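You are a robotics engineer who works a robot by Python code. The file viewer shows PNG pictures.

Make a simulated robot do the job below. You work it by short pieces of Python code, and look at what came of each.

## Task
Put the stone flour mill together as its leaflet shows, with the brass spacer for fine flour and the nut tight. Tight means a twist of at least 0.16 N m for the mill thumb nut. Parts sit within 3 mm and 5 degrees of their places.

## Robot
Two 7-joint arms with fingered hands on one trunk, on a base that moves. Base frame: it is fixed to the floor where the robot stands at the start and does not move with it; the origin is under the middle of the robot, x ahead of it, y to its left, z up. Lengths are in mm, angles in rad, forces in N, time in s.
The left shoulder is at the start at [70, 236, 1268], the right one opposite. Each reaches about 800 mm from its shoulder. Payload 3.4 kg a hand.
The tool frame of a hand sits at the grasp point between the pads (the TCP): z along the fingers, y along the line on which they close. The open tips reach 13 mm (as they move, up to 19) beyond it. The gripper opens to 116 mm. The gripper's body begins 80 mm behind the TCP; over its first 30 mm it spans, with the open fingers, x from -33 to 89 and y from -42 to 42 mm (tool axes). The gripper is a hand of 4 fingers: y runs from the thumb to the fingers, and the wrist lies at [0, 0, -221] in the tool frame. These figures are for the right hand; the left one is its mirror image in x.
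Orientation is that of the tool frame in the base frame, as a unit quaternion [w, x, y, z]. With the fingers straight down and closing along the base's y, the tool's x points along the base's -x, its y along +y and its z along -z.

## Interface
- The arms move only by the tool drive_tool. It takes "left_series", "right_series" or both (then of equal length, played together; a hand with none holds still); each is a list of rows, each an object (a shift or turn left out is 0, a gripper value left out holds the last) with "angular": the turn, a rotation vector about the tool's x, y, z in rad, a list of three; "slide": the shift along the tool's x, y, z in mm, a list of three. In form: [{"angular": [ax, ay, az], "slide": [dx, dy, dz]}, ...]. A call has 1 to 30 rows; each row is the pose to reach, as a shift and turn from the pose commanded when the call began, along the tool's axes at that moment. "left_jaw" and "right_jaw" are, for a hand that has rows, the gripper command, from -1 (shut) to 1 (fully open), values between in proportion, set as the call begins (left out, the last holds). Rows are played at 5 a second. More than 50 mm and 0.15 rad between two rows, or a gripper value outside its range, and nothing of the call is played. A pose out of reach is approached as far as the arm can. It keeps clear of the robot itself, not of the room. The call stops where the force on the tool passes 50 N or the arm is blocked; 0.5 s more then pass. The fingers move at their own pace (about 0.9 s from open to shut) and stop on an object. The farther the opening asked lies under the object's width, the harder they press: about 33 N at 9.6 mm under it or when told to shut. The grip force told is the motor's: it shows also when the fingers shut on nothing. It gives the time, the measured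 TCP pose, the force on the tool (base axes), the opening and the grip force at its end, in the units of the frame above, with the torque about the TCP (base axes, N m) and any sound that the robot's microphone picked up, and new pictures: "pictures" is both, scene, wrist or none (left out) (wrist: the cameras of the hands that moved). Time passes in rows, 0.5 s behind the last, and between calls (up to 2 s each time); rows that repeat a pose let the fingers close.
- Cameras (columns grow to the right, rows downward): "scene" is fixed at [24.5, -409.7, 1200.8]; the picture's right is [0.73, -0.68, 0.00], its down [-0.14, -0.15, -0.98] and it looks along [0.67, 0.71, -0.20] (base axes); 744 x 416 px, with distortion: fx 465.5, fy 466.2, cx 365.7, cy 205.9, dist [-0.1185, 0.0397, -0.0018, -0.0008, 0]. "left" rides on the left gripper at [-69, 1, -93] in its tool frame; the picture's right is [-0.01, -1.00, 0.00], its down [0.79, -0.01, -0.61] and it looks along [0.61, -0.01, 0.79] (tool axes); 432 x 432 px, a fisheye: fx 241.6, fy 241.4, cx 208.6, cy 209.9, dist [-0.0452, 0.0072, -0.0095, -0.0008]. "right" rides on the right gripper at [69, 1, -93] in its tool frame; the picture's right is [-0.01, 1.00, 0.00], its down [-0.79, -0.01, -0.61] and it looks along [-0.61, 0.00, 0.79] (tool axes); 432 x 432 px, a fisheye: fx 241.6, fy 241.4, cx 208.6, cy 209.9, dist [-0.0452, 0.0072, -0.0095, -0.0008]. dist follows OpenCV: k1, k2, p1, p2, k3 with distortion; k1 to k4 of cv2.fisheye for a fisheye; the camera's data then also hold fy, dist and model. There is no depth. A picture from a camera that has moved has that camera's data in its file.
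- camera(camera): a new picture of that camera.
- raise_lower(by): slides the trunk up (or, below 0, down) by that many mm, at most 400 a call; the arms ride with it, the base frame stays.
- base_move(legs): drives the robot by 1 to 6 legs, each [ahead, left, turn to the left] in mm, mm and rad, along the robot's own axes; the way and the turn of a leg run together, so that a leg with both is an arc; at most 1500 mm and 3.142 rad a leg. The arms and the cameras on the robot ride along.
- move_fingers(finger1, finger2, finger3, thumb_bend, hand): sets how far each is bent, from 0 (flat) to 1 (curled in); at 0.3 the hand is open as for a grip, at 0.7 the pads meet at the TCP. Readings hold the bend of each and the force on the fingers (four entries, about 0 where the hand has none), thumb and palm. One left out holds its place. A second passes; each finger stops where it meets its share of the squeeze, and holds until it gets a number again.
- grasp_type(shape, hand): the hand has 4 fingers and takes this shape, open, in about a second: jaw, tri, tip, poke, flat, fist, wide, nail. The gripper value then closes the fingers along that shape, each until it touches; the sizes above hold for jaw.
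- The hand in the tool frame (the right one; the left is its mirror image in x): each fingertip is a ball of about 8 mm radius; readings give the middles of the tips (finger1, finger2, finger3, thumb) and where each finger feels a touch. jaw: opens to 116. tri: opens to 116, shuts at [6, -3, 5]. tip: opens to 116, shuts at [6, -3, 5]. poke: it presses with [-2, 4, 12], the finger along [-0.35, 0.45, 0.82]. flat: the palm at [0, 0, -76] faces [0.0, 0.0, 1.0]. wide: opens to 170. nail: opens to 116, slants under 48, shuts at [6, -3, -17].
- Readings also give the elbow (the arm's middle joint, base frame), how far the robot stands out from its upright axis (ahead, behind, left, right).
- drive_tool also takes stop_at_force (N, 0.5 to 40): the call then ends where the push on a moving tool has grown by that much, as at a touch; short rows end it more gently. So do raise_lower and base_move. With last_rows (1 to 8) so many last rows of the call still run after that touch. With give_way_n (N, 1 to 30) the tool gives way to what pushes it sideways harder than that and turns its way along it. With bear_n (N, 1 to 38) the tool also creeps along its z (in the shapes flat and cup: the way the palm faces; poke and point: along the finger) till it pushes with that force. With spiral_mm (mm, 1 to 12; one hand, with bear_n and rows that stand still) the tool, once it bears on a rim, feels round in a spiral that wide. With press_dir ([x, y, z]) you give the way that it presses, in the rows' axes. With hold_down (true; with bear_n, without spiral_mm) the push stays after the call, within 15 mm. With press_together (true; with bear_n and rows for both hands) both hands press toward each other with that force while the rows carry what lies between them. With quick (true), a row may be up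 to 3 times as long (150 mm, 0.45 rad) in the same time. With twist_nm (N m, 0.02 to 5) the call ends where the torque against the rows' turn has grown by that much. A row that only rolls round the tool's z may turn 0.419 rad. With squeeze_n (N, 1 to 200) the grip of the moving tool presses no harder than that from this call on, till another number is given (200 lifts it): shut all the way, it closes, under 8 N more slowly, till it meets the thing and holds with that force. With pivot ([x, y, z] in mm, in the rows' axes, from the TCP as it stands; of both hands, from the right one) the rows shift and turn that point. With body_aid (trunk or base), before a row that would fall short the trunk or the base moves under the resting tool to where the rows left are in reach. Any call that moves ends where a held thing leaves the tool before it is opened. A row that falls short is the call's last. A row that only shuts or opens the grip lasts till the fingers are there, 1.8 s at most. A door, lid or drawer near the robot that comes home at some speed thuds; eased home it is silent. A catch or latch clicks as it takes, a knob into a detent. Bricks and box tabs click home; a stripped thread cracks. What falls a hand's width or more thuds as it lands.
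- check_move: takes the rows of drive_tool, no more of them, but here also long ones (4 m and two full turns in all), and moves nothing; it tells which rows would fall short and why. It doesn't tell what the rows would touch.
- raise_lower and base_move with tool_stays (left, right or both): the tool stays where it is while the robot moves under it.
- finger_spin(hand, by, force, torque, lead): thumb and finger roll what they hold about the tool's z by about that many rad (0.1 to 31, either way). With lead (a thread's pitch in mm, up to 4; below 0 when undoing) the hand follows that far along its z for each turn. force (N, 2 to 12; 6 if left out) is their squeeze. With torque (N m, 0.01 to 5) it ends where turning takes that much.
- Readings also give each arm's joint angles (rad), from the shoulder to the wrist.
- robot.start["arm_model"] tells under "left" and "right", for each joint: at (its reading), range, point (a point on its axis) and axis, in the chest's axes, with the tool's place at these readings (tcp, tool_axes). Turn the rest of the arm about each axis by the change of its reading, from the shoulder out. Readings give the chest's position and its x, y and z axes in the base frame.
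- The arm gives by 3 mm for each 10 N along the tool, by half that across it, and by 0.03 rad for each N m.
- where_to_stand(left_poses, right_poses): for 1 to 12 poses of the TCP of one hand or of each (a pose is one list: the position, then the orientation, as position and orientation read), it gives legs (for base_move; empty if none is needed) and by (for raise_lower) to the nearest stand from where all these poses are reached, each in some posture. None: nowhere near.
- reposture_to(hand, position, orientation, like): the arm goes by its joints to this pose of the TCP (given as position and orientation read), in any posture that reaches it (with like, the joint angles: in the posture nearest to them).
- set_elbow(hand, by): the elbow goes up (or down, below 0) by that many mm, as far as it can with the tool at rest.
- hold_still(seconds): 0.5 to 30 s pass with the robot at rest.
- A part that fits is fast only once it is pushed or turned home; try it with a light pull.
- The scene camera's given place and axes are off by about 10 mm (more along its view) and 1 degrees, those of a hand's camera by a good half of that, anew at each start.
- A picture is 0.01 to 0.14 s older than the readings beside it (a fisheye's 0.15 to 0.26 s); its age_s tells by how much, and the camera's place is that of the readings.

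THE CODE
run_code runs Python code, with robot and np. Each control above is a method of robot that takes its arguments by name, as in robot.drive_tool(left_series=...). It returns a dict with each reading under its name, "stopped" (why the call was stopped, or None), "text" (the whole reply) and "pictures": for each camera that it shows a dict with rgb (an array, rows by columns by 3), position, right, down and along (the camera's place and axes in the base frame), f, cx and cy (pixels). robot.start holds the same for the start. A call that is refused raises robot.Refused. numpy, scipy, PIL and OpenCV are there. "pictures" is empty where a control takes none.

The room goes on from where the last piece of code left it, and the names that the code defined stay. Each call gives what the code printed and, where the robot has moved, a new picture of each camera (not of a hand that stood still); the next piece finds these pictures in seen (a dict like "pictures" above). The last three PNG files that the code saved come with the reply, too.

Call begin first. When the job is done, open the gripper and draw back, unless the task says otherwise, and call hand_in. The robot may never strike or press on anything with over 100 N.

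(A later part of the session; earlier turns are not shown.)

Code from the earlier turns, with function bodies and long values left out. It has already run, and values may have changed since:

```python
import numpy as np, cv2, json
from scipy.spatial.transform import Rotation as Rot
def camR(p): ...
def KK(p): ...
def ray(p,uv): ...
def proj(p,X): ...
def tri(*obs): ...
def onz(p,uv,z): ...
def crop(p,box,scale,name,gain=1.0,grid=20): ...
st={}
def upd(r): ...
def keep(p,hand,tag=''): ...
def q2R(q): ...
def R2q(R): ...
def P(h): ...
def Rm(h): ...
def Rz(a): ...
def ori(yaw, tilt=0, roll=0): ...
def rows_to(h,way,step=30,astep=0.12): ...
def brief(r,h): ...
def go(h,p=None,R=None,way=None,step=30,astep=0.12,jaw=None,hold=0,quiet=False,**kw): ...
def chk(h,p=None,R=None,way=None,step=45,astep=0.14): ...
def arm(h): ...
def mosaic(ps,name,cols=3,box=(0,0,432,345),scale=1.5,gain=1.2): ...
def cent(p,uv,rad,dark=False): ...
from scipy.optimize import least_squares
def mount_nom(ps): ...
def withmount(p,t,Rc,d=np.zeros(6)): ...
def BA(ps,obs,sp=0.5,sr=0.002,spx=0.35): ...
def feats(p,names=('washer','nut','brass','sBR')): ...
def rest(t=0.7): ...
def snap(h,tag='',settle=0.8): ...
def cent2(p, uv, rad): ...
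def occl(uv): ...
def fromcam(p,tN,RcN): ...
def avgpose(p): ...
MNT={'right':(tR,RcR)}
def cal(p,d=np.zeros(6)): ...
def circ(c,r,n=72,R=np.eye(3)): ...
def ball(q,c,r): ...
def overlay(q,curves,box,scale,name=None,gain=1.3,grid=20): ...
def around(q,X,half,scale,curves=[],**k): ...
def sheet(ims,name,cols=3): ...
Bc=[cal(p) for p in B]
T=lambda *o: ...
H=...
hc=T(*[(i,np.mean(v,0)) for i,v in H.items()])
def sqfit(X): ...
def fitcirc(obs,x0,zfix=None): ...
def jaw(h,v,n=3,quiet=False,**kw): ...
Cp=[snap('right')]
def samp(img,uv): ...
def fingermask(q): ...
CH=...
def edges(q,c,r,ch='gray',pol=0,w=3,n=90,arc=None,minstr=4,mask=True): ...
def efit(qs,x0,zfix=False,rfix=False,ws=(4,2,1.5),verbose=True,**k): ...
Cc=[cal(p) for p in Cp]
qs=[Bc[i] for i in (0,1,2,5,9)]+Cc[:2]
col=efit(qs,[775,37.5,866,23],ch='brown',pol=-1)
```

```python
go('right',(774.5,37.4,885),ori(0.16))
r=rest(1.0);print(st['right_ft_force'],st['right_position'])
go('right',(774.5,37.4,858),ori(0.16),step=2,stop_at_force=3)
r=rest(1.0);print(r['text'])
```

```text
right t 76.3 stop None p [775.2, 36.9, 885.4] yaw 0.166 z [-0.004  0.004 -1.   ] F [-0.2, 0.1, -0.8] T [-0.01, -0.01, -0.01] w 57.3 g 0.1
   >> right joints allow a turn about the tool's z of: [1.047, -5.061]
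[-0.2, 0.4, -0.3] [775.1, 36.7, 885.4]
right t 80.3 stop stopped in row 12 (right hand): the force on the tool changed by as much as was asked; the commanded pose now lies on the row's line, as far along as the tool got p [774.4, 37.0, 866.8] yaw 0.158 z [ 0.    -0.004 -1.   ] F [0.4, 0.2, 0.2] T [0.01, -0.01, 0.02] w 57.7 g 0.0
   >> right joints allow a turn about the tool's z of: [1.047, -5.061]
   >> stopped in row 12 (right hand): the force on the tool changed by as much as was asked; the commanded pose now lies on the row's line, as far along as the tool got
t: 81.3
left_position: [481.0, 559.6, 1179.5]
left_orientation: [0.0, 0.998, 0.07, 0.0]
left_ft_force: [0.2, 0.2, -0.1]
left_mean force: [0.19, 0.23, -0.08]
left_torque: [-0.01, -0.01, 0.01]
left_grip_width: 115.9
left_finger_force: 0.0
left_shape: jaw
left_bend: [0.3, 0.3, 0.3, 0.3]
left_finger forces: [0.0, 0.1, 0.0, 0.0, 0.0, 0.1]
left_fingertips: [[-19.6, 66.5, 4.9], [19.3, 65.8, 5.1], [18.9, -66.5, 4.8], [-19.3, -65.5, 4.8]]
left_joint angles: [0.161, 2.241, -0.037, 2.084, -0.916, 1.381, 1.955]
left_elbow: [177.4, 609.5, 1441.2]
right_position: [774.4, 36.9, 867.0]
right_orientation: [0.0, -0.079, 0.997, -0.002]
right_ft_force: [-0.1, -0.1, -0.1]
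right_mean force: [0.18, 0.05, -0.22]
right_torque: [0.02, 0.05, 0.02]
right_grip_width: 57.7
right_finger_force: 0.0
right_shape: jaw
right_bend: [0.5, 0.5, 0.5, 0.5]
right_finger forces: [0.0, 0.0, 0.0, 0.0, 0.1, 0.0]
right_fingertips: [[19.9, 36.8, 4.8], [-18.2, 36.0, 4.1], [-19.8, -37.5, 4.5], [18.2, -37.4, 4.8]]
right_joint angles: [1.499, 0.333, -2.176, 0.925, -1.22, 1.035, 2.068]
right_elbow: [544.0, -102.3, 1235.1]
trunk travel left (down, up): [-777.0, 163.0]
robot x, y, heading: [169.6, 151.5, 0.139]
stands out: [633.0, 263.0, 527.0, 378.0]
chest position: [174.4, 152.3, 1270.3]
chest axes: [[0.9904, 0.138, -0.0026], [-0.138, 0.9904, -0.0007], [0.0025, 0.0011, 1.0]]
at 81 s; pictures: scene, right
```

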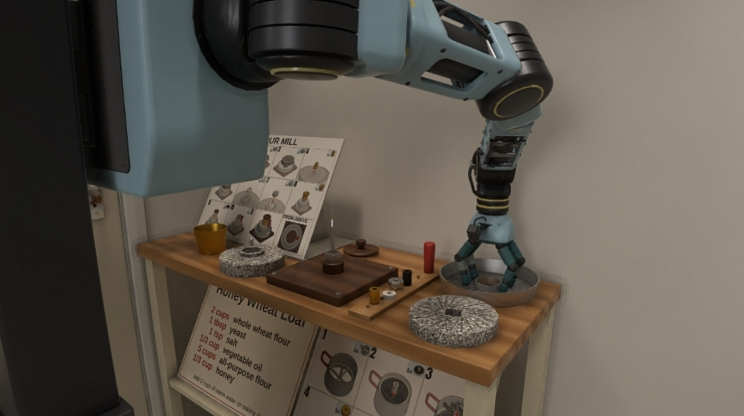

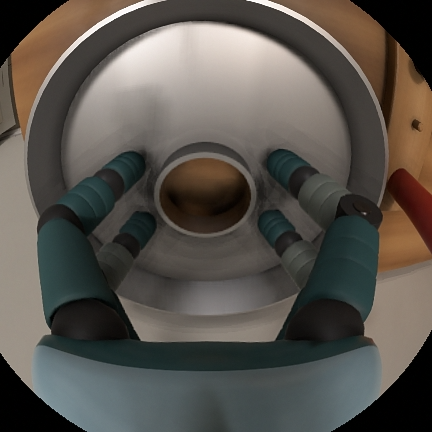

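```python
def toolview(p):
    q=dict(p);t,Rc=MNT[p['hand']];q['position']=t.copy();q['right'],q['down'],q['along']=Rc.T;return q
def brief(r,h):
    R=Rm(h);yaw=np.arctan2(-R[0,1],R[1,1])
    print(h,'t',r.get('t'),'p',st[h+'_position'],'yaw %.3f'%yaw,'z',R[:,2].round(3),'F',r.get(h+'_mean force',st[h+'_ft_force']),'T',st[h+'_torque'],'w',st[h+'_grip_width'],'g',st[h+'_finger_force'])
    known=('left_','right_','t:','trunk travel','robot x','stands out','chest ','at ','right joints allow','left joints allow')
    for l in r['text'].split('\n'):
        if not l.startswith(known): print('   >>',l)
q=cal(snap('right'))
c=efit([q],[774.5,37.4,868,22],rfix=True,ch='brown',pol=-1);print(c[:3]-q['tcp'],q['tcp'])
go('right',P('right')+[0,0,1.5])
jaw('right',-1,8,squeeze_n=22)
go('right',P('right')+[0,0,20],step=5)
brief(rest(1),'right');print(st['right_finger forces'],st['right_fingertips'])
q=cal(snap('right'))
c=efit([q],list(q['tcp'])+[22],rfix=True,ch='brown',pol=-1);print(c[:3]-q['tcp'],q['tcp'])
```

```text
[773.16  36.66 870.25  22.  ] mad 0.09 [90]
[-1.95459361 -1.0156203   2.83544825] [775.11111999  37.67222907 867.41427393]
right t 82.6 p [775.5, 37.7, 867.6] yaw 0.158 z [ 0.    -0.004 -1.   ] F [-0.8, 0.4, 0.7] T [0.0, 0.01, -0.02] w 57.7 g 0.0
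right t 85.5 p [775.1, 37.7, 867.3] yaw 0.158 z [ 0.    -0.002 -1.   ] F [-0.15, -0.14, -0.03] T [0.03, -0.04, 0.0] w 35.7 g 15.1
   tips [[19.0, 24.5, 3.8], [-19.2, 22.8, 5.2], [-18.5, -22.6, 3.7], [19.5, -24.2, 3.8]] ff [13.8, 13.7, 12.7, 0.1, 13.6, 0.1] bend [0.58, 0.6, 0.6, 0.57]
right t 86.8 p [774.0, 37.2, 887.1] yaw 0.158 z [ 0.    -0.002 -1.   ] F [-0.3, -0.3, -2.8] T [-0.04, 0.0, 0.02] w 35.1 g 21.8
right t 87.8 p [774.7, 39.8, 888.7] yaw 0.158 z [ 0.    -0.002 -1.   ] F [-0.13, 0.42, -2.35] T [0.02, 0.02, 0.02] w 35.0 g 21.8
[20.8, 20.9, 20.1, 0.1, 21.2, 0.0] [[19.0, 24.5, 3.8], [-19.2, 22.8, 5.2], [-18.5, -22.6, 3.7], [19.5, -24.2, 3.8]]
[772.15  39.23 891.81  22.  ] mad 0.14 [64]
[-2.45843972 -0.33167118  3.19456249] [774.60985367  39.56088639 888.61759824]
at 89 s; pictures: scene, right
```

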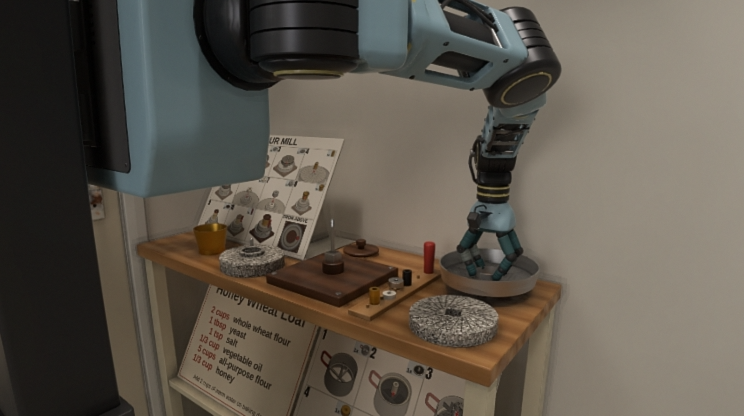

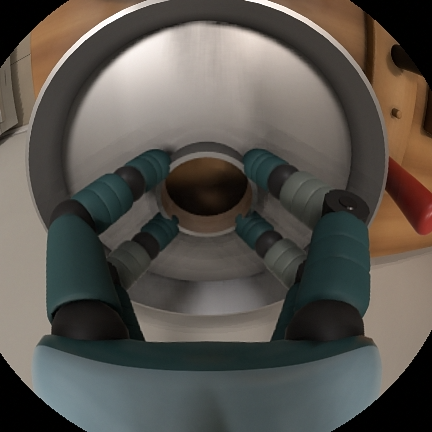

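```python
SP=np.array([593.7,280.8]);YB=0.160
print('leaflet corner',onz(Bc[7],(300,154),850).round(), np.linalg.norm(onz(Bc[7],(300,154),850)[:2]-SP))
def rel(h,d=(0,0,0),dyaw=0,step=10,astep=0.1,hold=0,jaw=None,quiet=False,rv=None,**kw):
    R=Rm(h);d=np.array(d,float);rv=np.array([0,0,dyaw],float) if rv is None else np.array(rv,float)
    n=max(1,int(np.ceil(max(np.linalg.norm(d)/step,np.linalg.norm(rv)/astep))))
    rows=[{'slide':(R.T@d*i/n).tolist(),'angular':(R.T@rv*i/n).tolist()} for i in range(1,n+1)]
    rows+=[rows[-1]]*hold
    a={h+'_series':rows}
    if jaw is not None:a[h+'_jaw']=jaw
    r=upd(robot.drive_tool(**a,**kw))
    if not quiet or r['stopped']: brief(r,h)
    return r
go('right',(772,39,1020),ori(YB),step=15)
chk('right',way=[((640,220,1020),ori(YB)),((593.7,280.8,1020),ori(YB)),((593.7,280.8,890),ori(YB))])
go('right',way=[((640,220,1020),ori(YB)),((593.7,280.8,1020),ori(YB))],step=15);arm('right')
p=snap('right');q=cal(p)
S3=lambda z:np.r_[SP,z]
around(q,S3(990),90,6,[circ(S3(978.6),4),circ(q['tcp']+[0,0,1],22.3)],name='a.png')
```

```text
leaflet corner [616. 420. 850.] 141.31627986280162
right t 92.0 p [771.8, 38.1, 1017.8] yaw 0.158 z [ 0.    -0.002 -1.   ] F [0.4, 0.3, -3.0] T [0.01, -0.03, 0.0] w 35.3 g 22.8
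every row is in reach
right fingertips at the last pose, as now bent (base frame): [[570.0, 301.0, 889.0], [608.0, 306.0, 889.0], [616.0, 260.0, 888.0], [578.0, 253.0, 888.0]]
right t 96.8 p [593.0, 279.5, 1023.2] yaw 0.164 z [ 0.002  0.004 -1.   ] F [0.1, -0.4, -3.7] T [-0.01, 0.01, 0.01] w 34.7 g 21.9
right [1.892, -0.021, -2.007, 1.442, -1.171, 1.192, 2.862] elbow [526.0, -5.2, 1344.2] chest [174.8, 153.6, 1271.4] out [477.0, 263.0, 528.0, 296.0]
at 98 s; pictures: scene, right, a.png
```

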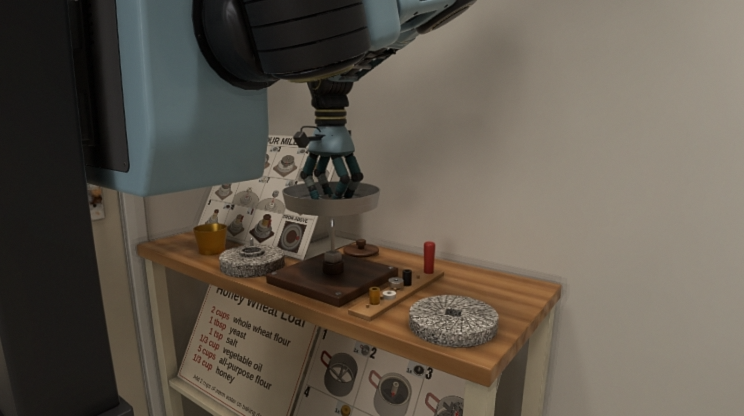

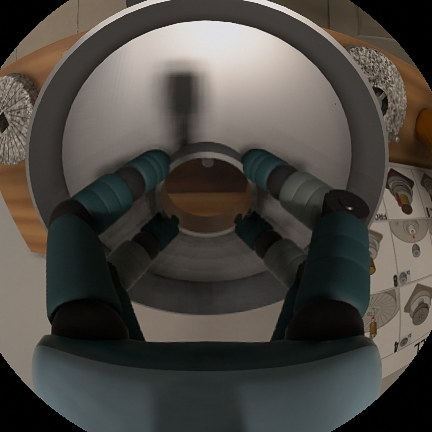

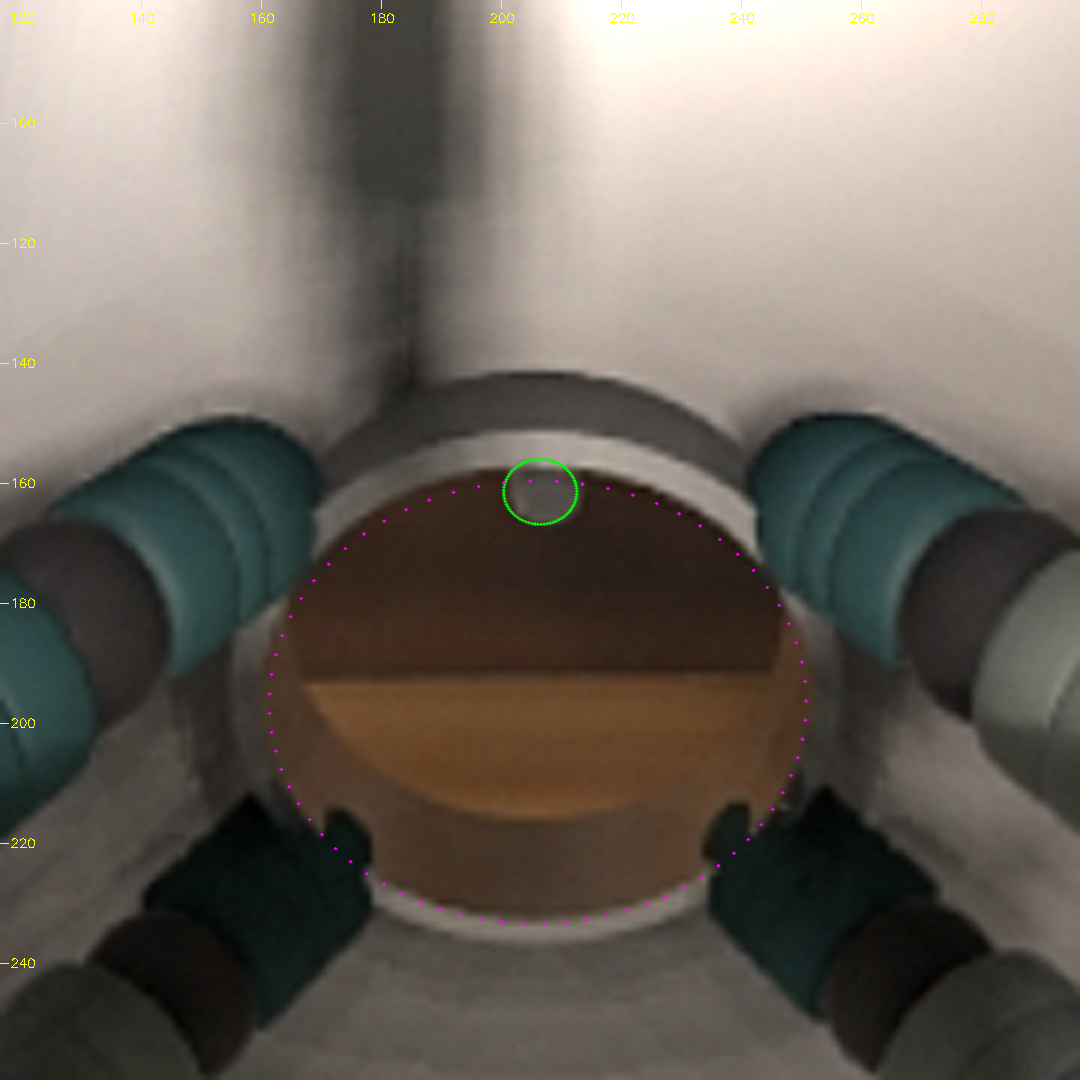

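```python
go('right',(594.3,280.8,914),ori(YB),step=5,stop_at_force=5);arm('right')
p=snap('right');q=cal(p);print(q['tcp'])
def sqr(c,s,yaw): return np.array(c)+np.array([[1,1,0],[1,-1,0],[-1,-1,0],[-1,1,0],[1,1,0]])*s/2@Rz(yaw).T
around(q,q['tcp']+[0,0,10],70,8,[circ(S3(891.5),21),circ(q['tcp']+[0,0,1],22.3),sqr(S3(912.9),22,YB),circ(S3(912.9),4)],name='a.png',gain=2)
```

```text
right t 102.8 p [593.5, 280.5, 913.5] yaw 0.164 z [ 0.002  0.004 -1.   ] F [1.3, 1.1, -2.9] T [-0.03, 0.0, 0.02] w 34.6 g 21.8
right [1.677, -0.11, -2.15, 1.316, -1.288, 1.028, 2.862] elbow [534.3, 17.6, 1284.0] chest [174.8, 153.7, 1271.4] out [479.0, 263.0, 529.0, 293.0]
[593.65333062 280.93693685 914.0738201 ]
at 104 s; pictures: scene, right, a.png
```

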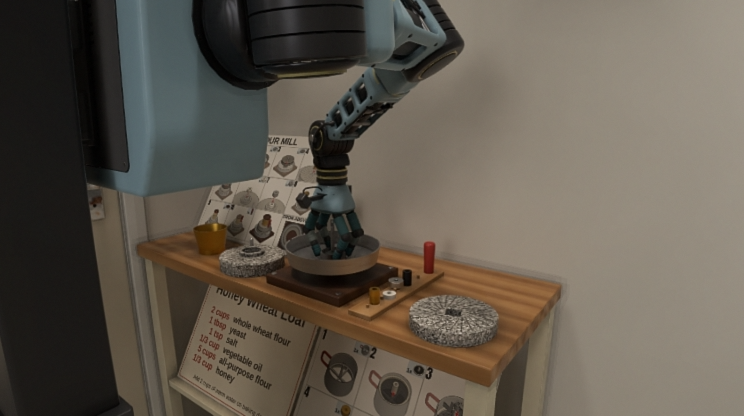

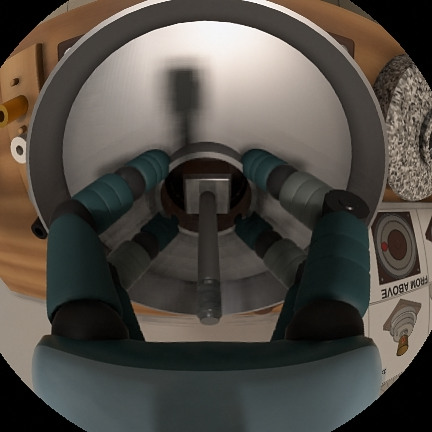

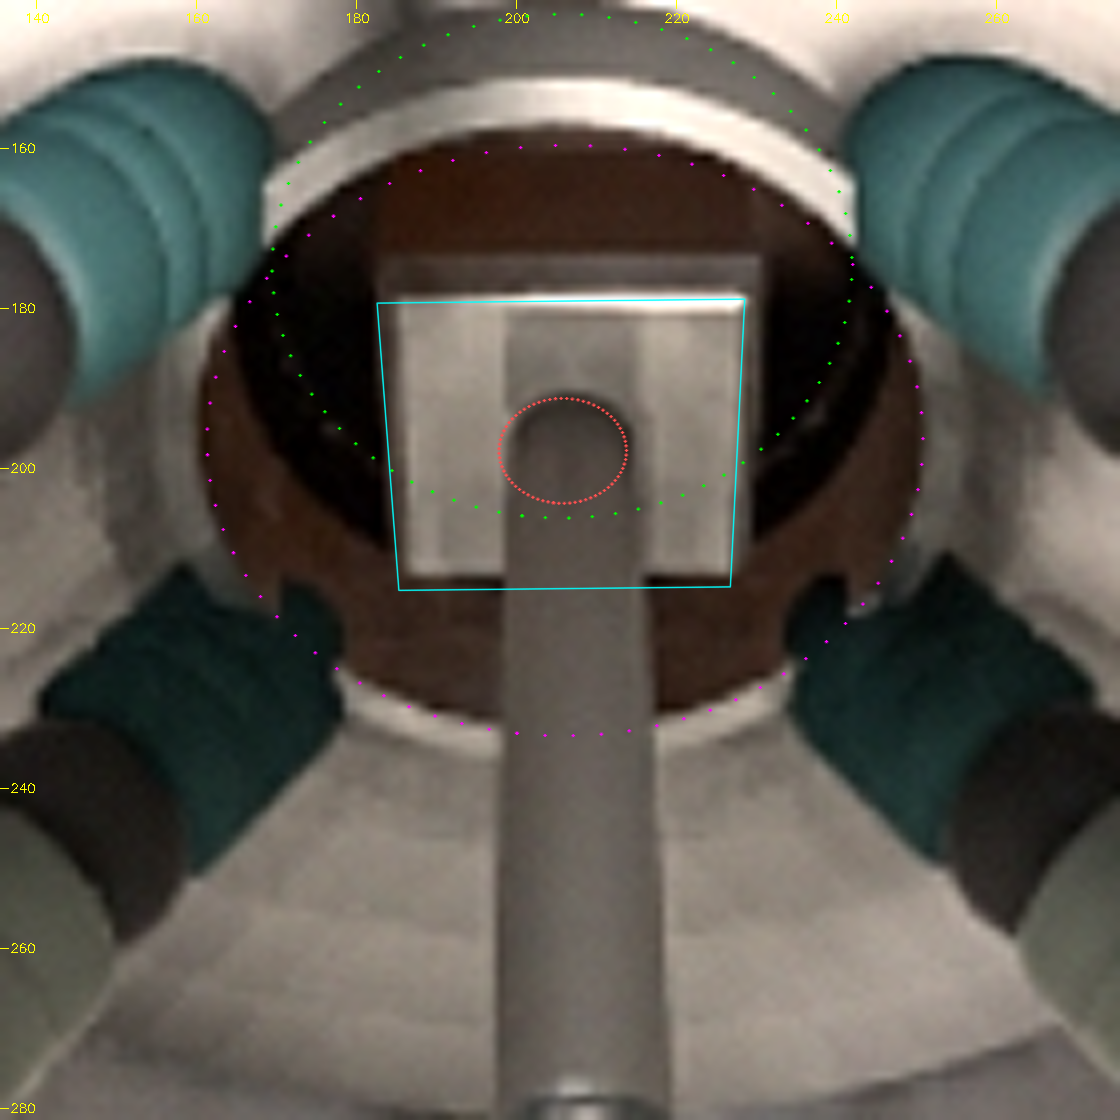

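```python
rel('right',(0,0.7,0))
rel('right',(0,0,-25),step=1.5,stop_at_force=3)
p=snap('right');q=cal(p);print(q['tcp'],st['right_finger forces'],st['right_mean force'])
around(q,q['tcp']+[0,0,10],70,8,[circ(S3(891.5),21),circ(q['tcp']+[0,0,1],22.3)],name='a.png',gain=2)
```

```text
right t 104.4 p [593.4, 283.0, 913.0] yaw 0.164 z [ 0.002  0.004 -1.   ] F [-0.3, -0.7, -2.4] T [-0.02, 0.0, 0.0] w 34.6 g 21.5
right t 107.9 p [594.5, 281.3, 895.4] yaw 0.164 z [ 0.004  0.004 -1.   ] F [0.2, -0.8, 0.2] T [0.02, 0.01, -0.01] w 34.6 g 22.0
   >> stopped in row 15 (right hand): the force on the tool changed by as much as was asked; the commanded pose now lies on the row's line, as far along as the tool got
[594.16782178 282.03056456 896.08358323] [25.3, 24.5, 26.4, 0.1, 25.1, 2.0] [0.8, 0.14, -0.75]
at 109 s; pictures: scene, right, a.png
```

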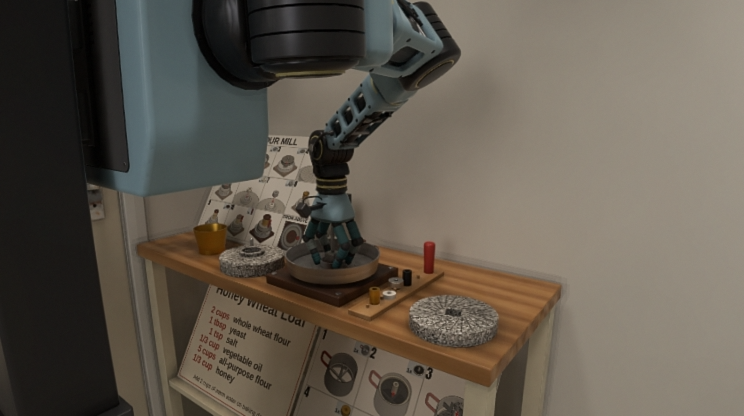

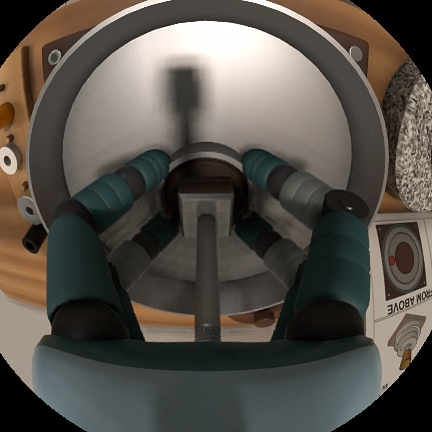

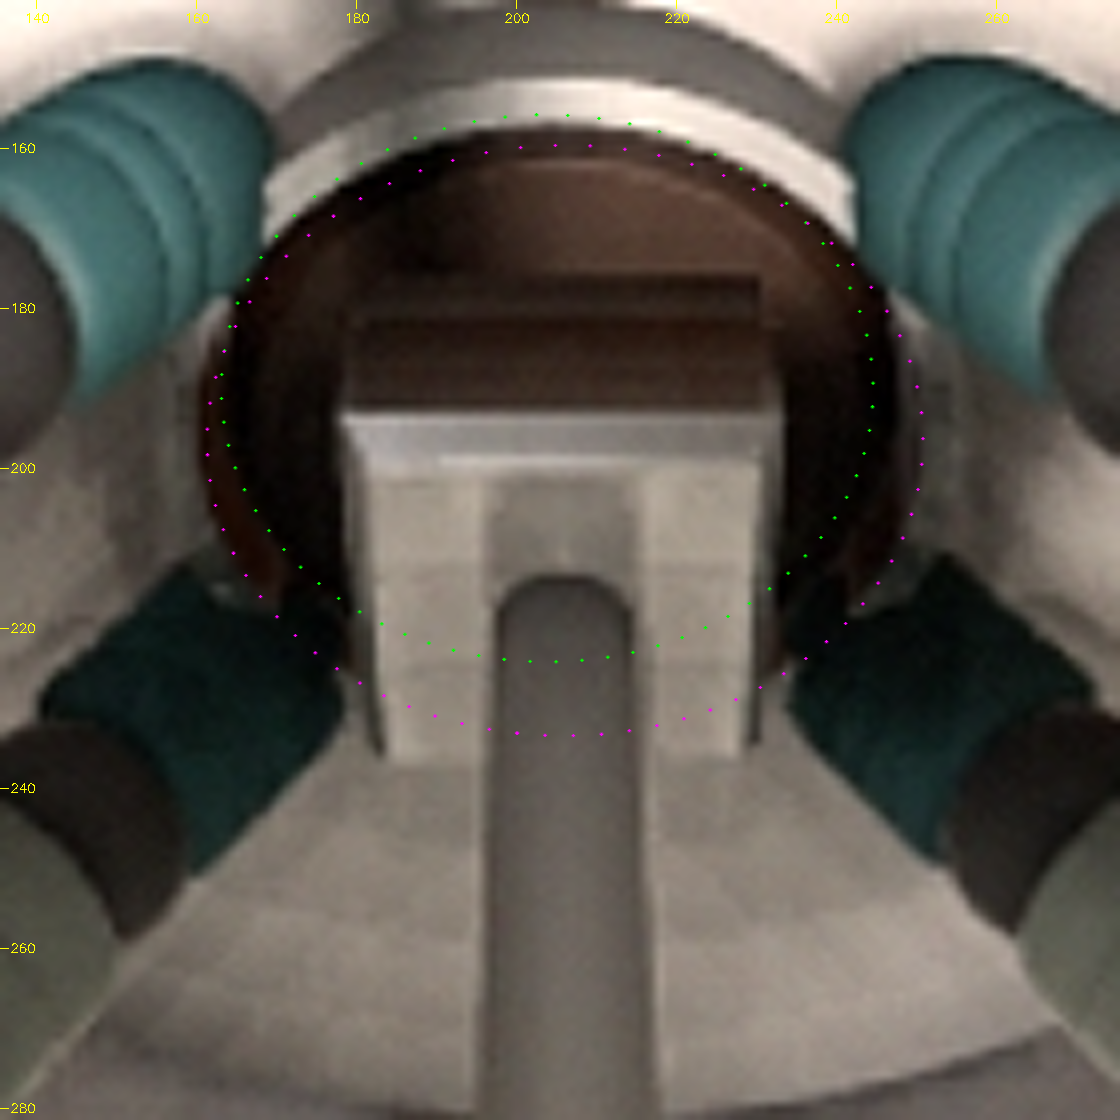

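```python
rel('right',(0,0,0.7))
for n in (6,2,1): jaw('right',-1,4,squeeze_n=n)
jaw('right',-0.1,4,squeeze_n=200)
p=snap('right');q=cal(p);print(q['tcp'])
rel('right',(0,0,130),step=12)
p=snap('right');q=cal(p);print(q['tcp'])
efit([q],[593.7,280.8,905,94.1],rfix=True,ch='brown',pol=1,ws=(6,3,1.5))
overlay(q,[circ(S3(904.5),94.1),circ(S3(890),25)],(60,0,360,280),4,'a.png',gain=1.5)
```

```text
right t 109.5 p [594.7, 282.0, 896.4] yaw 0.164 z [ 0.002  0.004 -1.   ] F [0.0, -0.1, -1.1] T [0.01, 0.0, -0.01] w 34.4 g 21.8
right t 111.0 p [594.5, 281.7, 896.2] yaw 0.164 z [ 0.002  0.002 -1.   ] F [0.61, -0.09, -1.44] T [0.0, -0.02, -0.01] w 34.2 g 6.0
   tips [[18.8, 25.1, 3.8], [-19.1, 23.3, 4.6], [-18.8, -24.9, 3.4], [18.4, -25.1, 4.4]] ff [8.8, 8.5, 8.9, 0.1, 9.0, 0.7] bend [0.58, 0.6, 0.59, 0.58]
right t 112.4 p [594.4, 281.7, 896.2] yaw 0.164 z [ 0.002  0.004 -1.   ] F [0.55, 0.02, -1.49] T [-0.02, 0.0, 0.0] w 35.8 g 2.2
   tips [[18.8, 25.8, 5.2], [-19.4, 25.1, 3.7], [-18.5, -25.0, 4.3], [18.6, -26.4, 5.0]] ff [3.0, 3.2, 3.3, 0.1, 3.2, 0.8] bend [0.58, 0.58, 0.58, 0.58]
right t 113.7 p [594.4, 281.7, 896.2] yaw 0.164 z [ 0.002  0.004 -1.   ] F [0.21, 0.04, -1.69] T [-0.02, 0.01, 0.0] w 35.5 g 1.0
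   tips [[19.4, 27.2, 5.4], [-19.7, 26.2, 4.7], [-18.5, -27.0, 5.4], [19.6, -27.0, 4.9]] ff [1.6, 1.6, 1.6, 0.1, 1.6, 0.9] bend [0.57, 0.58, 0.58, 0.58]
right t 115.3 p [594.3, 281.7, 896.8] yaw 0.164 z [ 0.002  0.004 -1.   ] F [0.01, 0.03, -0.17] T [-0.03, -0.06, 0.0] w 51.9 g 0.1
   tips [[18.6, 33.6, 4.4], [-18.8, 33.9, 5.2], [-19.0, -33.8, 4.2], [18.5, -34.1, 4.9]] ff [0.1, 0.0, 0.0, 0.1, 0.0, 0.3] bend [0.52, 0.52, 0.52, 0.52]
[594.25936353 282.00238005 896.58008655]
right t 118.8 p [593.2, 282.2, 1026.5] yaw 0.164 z [-0.002 -0.    -1.   ] F [-0.6, -0.2, -0.3] T [-0.03, 0.03, -0.04] w 51.9 g 0.1
[ 593.8668165   282.2332327  1026.40874251]
[593.96 281.61 902.22  94.1 ] mad 0.17 [76]
at 120 s; pictures: scene, right, a.png
```

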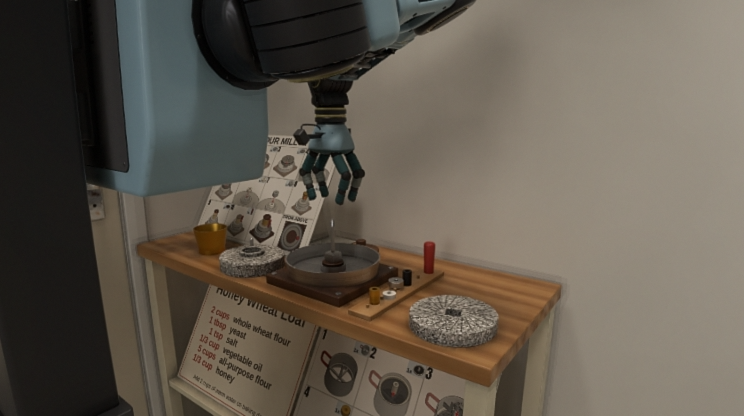

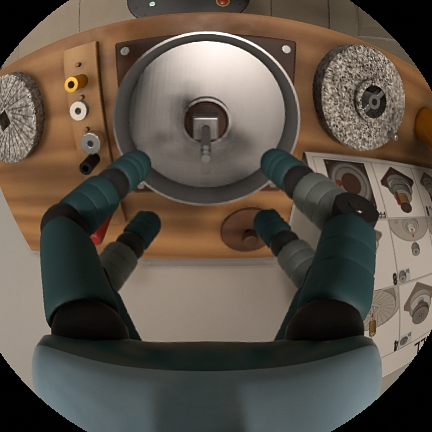

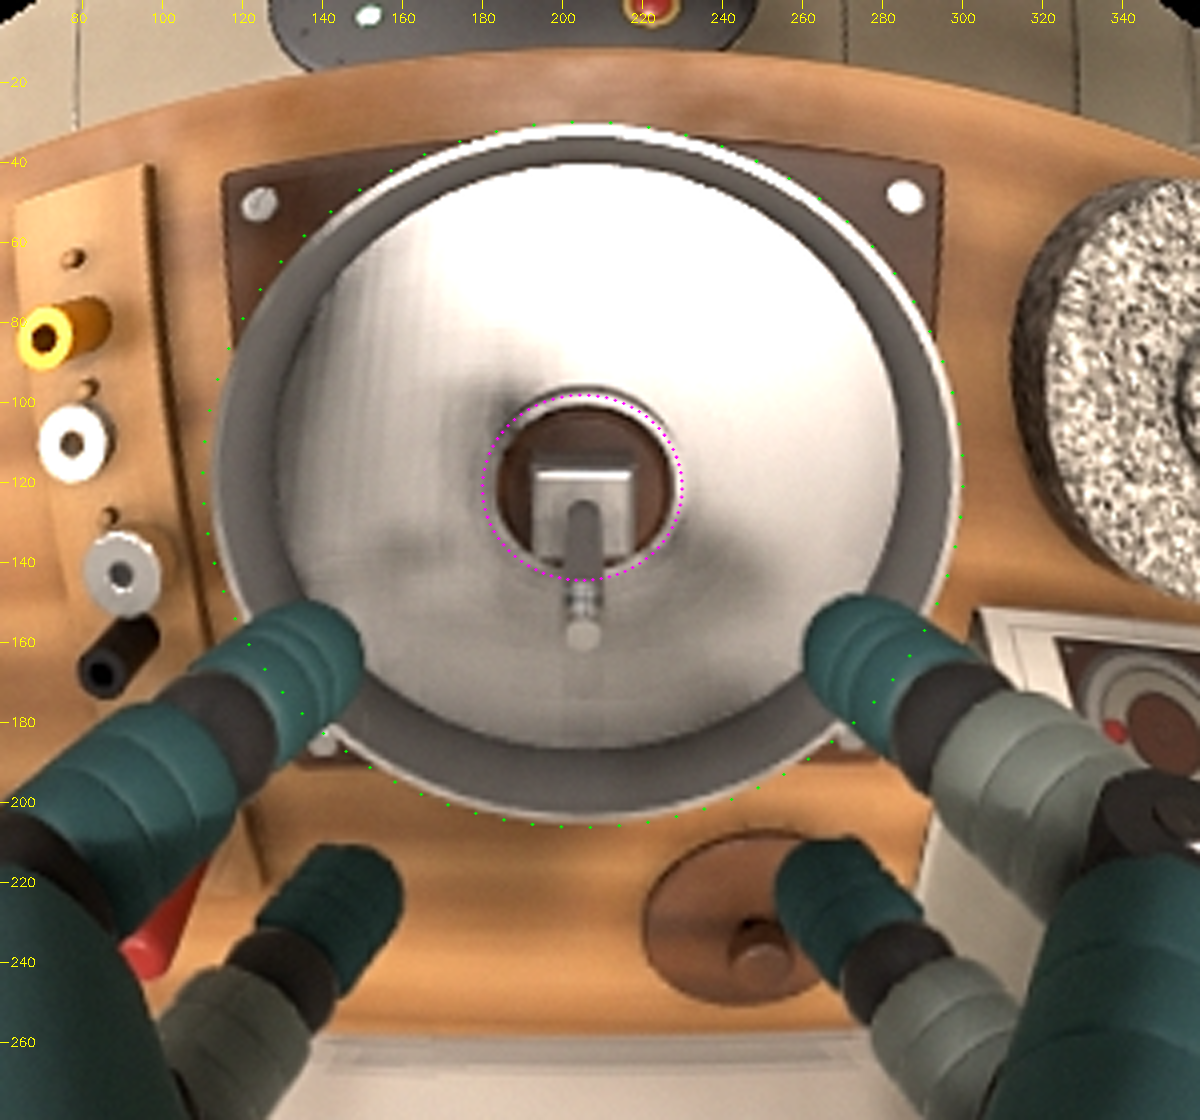

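```python
go('right',way=[((600,200,1030),ori(0.3)),((600,-6,1000),ori(0.505))],step=25)
r=upd(robot.grasp_type(shape='wide',hand='right'));brief(r,'right');print(st['right_fingertips'])
for v in (0.8,0.6,1): jaw('right',v,4)
go('right',(600,-6,930),ori(0.505),step=20)
p=snap('right');q=cal(p)
BED=np.array([599.9,-6.0,875.2])
overlay(q,[circ(BED,70),sqr(BED,24.4,0.505)],(30,0,400,300),3,'a.png',gain=1.3)
```

```text
right t 122.8 p [600.0, -5.8, 1000.0] yaw 0.495 z [ 0.002  0.    -1.   ] F [1.1, 0.0, 0.6] T [-0.04, 0.02, 0.05] w 51.9 g 0.1
right t 123.7 p [600.0, -5.7, 1000.0] yaw 0.495 z [ 0.002  0.    -1.   ] F [-0.2, 0.1, 0.1] T [-0.01, -0.02, -0.04] w 168.5 g 0.1
[[19.8, 93.1, -12.5], [-18.9, 94.4, -12.5], [-19.8, -93.0, -12.2], [18.8, -93.0, -12.0]]
right t 125.1 p [600.0, -5.7, 1000.0] yaw 0.495 z [ 0.002  0.    -1.   ] F [-0.2, -0.08, 0.05] T [0.01, -0.02, -0.02] w 153.5 g 0.0
   tips [[19.1, 83.6, -7.3], [-18.5, 85.1, -6.5], [-19.5, -85.3, -6.5], [18.3, -84.1, -5.9]] ff [0.0, 0.0, 0.0, 0.0, 0.1, 0.1] bend [0.1, 0.09, 0.1, 0.29]
right t 126.9 p [600.0, -5.7, 1000.0] yaw 0.495 z [ 0.002  0.    -1.   ] F [0.0, 0.16, -0.16] T [-0.02, 0.02, 0.0] w 132.2 g 0.1
   tips [[18.8, 74.8, -1.2], [-18.7, 75.7, -0.8], [-18.2, -75.7, -0.9], [17.6, -76.5, -0.9]] ff [0.0, 0.0, 0.1, 0.1, 0.0, 0.0] bend [0.2, 0.2, 0.19, 0.28]
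right t 128.3 p [600.0, -5.7, 1000.0] yaw 0.495 z [ 0.002  0.    -1.   ] F [-0.03, 0.0, 0.11] T [-0.02, 0.0, 0.0] w 168.5 g 0.0
   tips [[19.3, 93.4, -13.6], [-18.7, 94.0, -13.0], [-18.5, -94.8, -13.7], [17.3, -92.9, -13.2]] ff [0.1, 0.0, 0.0, 0.1, 0.1, 0.1] bend [0.0, 0.0, 0.0, 0.03]
right t 129.6 p [598.8, -6.8, 929.9] yaw 0.516 z [-0.003 -0.005 -1.   ] F [0.2, -0.3, -0.5] T [-0.05, 0.02, -0.01] w 168.5 g 0.1
at 130 s; pictures: scene, right, a.png
```

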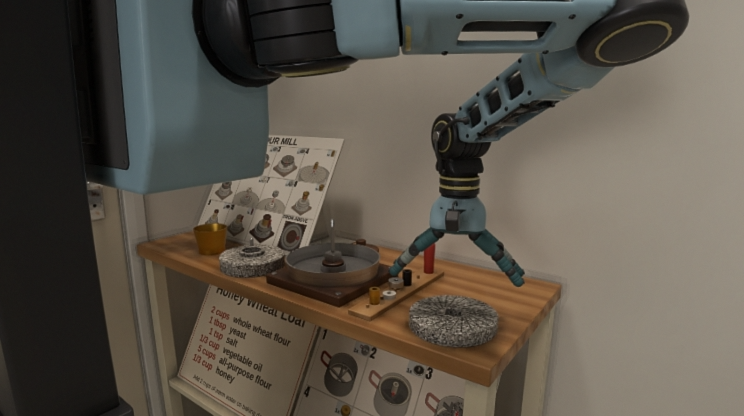

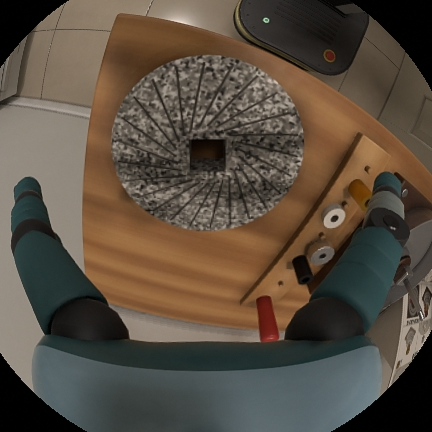

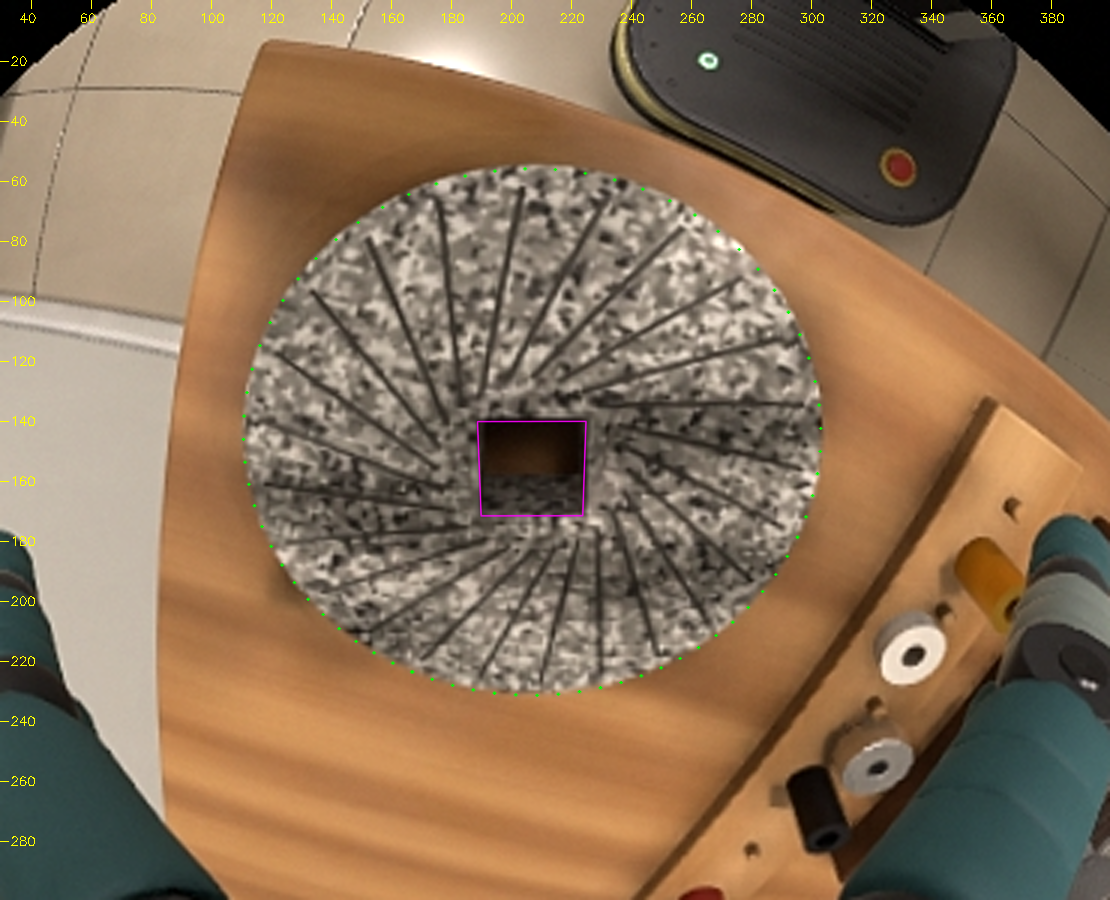

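```python
jaw('right',0.63,4)
sc=snap('scene');crop(sc,(380,180,540,360),6,'a.png',1.6)
p=snap('right')
```

```text
right t 132.0 p [598.7, -6.9, 930.0] yaw 0.514 z [-0.001 -0.002 -1.   ] F [0.04, -0.05, -0.04] T [0.03, -0.01, 0.01] w 139.5 g 0.0
   tips [[18.8, 77.2, -1.9], [-19.5, 77.2, -1.6], [-19.0, -78.0, -2.1], [18.1, -76.7, -1.8]] ff [0.1, 0.0, 0.0, 0.1, 0.0, 0.0] bend [0.18, 0.18, 0.18, 0.32]
at 134 s; pictures: scene, right, a.png
```

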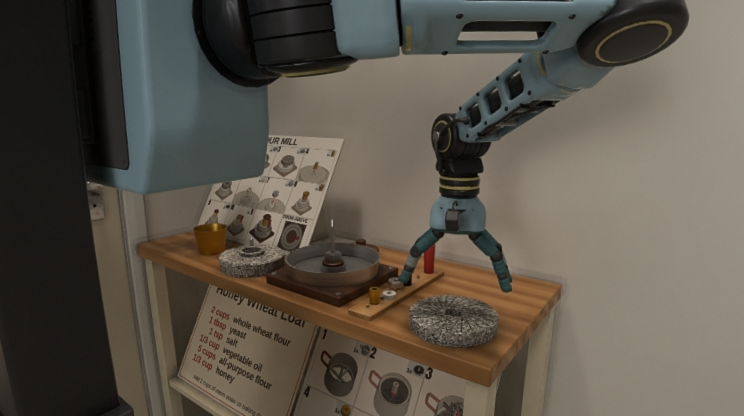

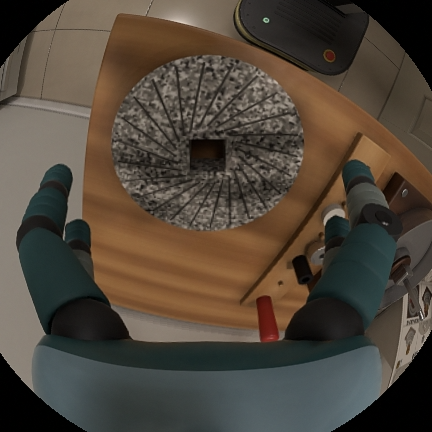

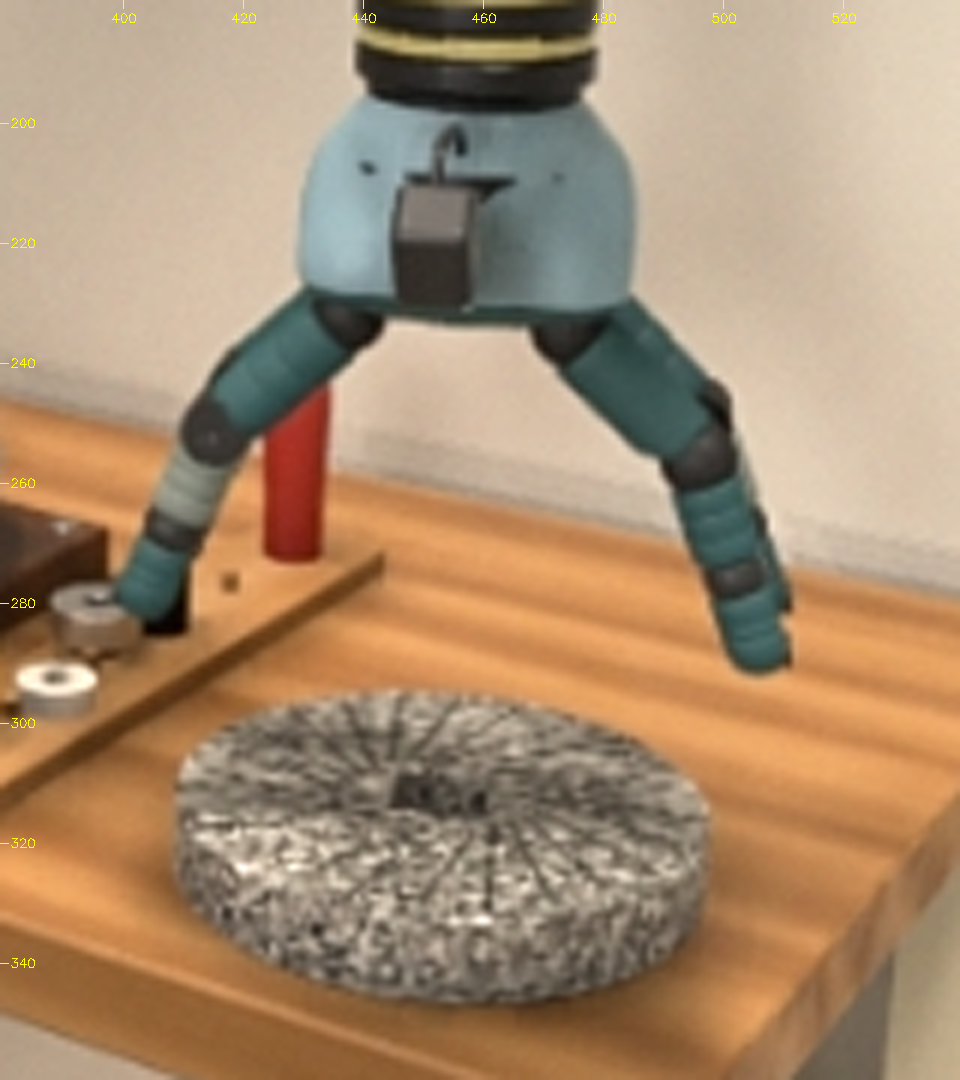

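```python
jaw('right',0.9,3,quiet=True)
go('right',(599.7,-6,862),ori(0.505),step=6,stop_at_force=6)
jaw('right',-1,8)
rel('right',(0,0,12),step=2)
brief(rest(1),'right');print(st['right_finger forces'],st['right_fingertips'])
p=snap('right');q=cal(p);pb1=p
```

```text
right t 138.0 p [602.0, -5.6, 861.4] yaw 0.504 z [ 0.002  0.    -1.   ] F [0.1, -0.5, -0.3] T [-0.01, 0.0, 0.01] w 158.6 g 0.0
right t 140.5 p [601.2, -5.3, 864.3] yaw 0.505 z [ 0.001  0.002 -1.   ] F [0.76, -0.63, 3.86] T [0.06, 0.04, 0.08] w 141.8 g 33.0
   tips [[19.1, 75.4, -1.6], [-19.3, 74.6, -0.7], [-18.6, -73.1, -1.1], [18.8, -74.3, -1.8]] ff [33.9, 31.9, 30.9, 0.0, 36.0, 0.0] bend [0.19, 0.21, 0.22, 0.33]
right t 142.3 p [601.7, -5.1, 874.2] yaw 0.505 z [ 0.001  0.002 -1.   ] F [0.0, -0.8, -8.4] T [-0.01, -0.05, 0.0] w 141.8 g 33.4
right t 143.3 p [600.9, -6.6, 873.2] yaw 0.505 z [-0.001  0.002 -1.   ] F [0.05, -0.27, -9.15] T [-0.01, -0.05, 0.0] w 141.7 g 32.5
[33.4, 30.7, 29.4, 0.0, 35.5, 0.0] [[19.1, 75.4, -1.6], [-18.9, 74.0, -1.3], [-20.0, -72.7, 0.3], [18.9, -74.2, -1.1]]
at 144 s; pictures: scene, right
```

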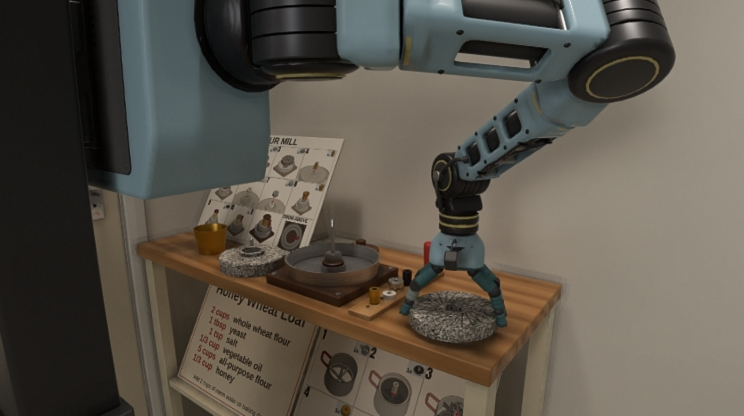

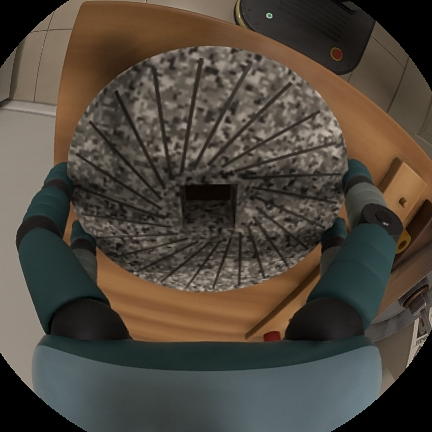

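```python
rest(4);p=snap('right');pb2=p
def shift(p1,p2,box):
    x0,y0,x1,y1=box;a=p1['rgb'][y0:y1,x0:x1].mean(2);b=p2['rgb'][y0:y1,x0:x1].mean(2)
    return np.round(cv2.phaseCorrelate(a,b,cv2.createHanningWindow(a.shape[::-1],cv2.CV_64F))[0],2)
print(shift(pb1,pb2,(150,60,270,180)),shift(pb1,pb2,(150,220,270,285)))
q=cal(p)
def fit_tilted(q,uv,c0,r):
    d=ray(q,uv);o=q['position']
    def res(x):
        R=Rot.from_rotvec([x[3],x[4],0]).as_matrix();n=R[:,2]
        X=o+d*(((x[:3]-o)@n)/(d@n))[:,None];return np.linalg.norm(X-x[:3],axis=1)-r
    so=least_squares(res,np.r_[c0,0,0],loss='cauchy',f_scale=0.3);return so.x,np.median(np.abs(so.fun))
c=efit([q],list(q['tcp']+[0,0,12])+[70],rfix=True,ch='brown',pol=1,n=180)
x,m=fit_tilted(q,edges(q,c[:3],70,ch='brown',pol=1,n=180,w=2),c[:3],70);print(x.round(3),m,x[:3]-q['tcp'])
overlay(q,[circ(c[:3],70),sqr(c[:3],24.4,0.505),sqr(c[:3]-[0,0,25],24.4,0.505)],(150,150,270,260),9,'a.png',gain=2,grid=10)
```

```text
[-0.07 -1.6 ] [ 0.59 -1.72]
[598.11  -7.22 881.92  70.  ] mad 0.22 [124]
[597.742  -7.12  880.992  -0.011  -0.017] 0.1958208530779615 [-3.04439198 -0.54425288  8.39602702]
at 149 s; pictures: scene, a.png
```

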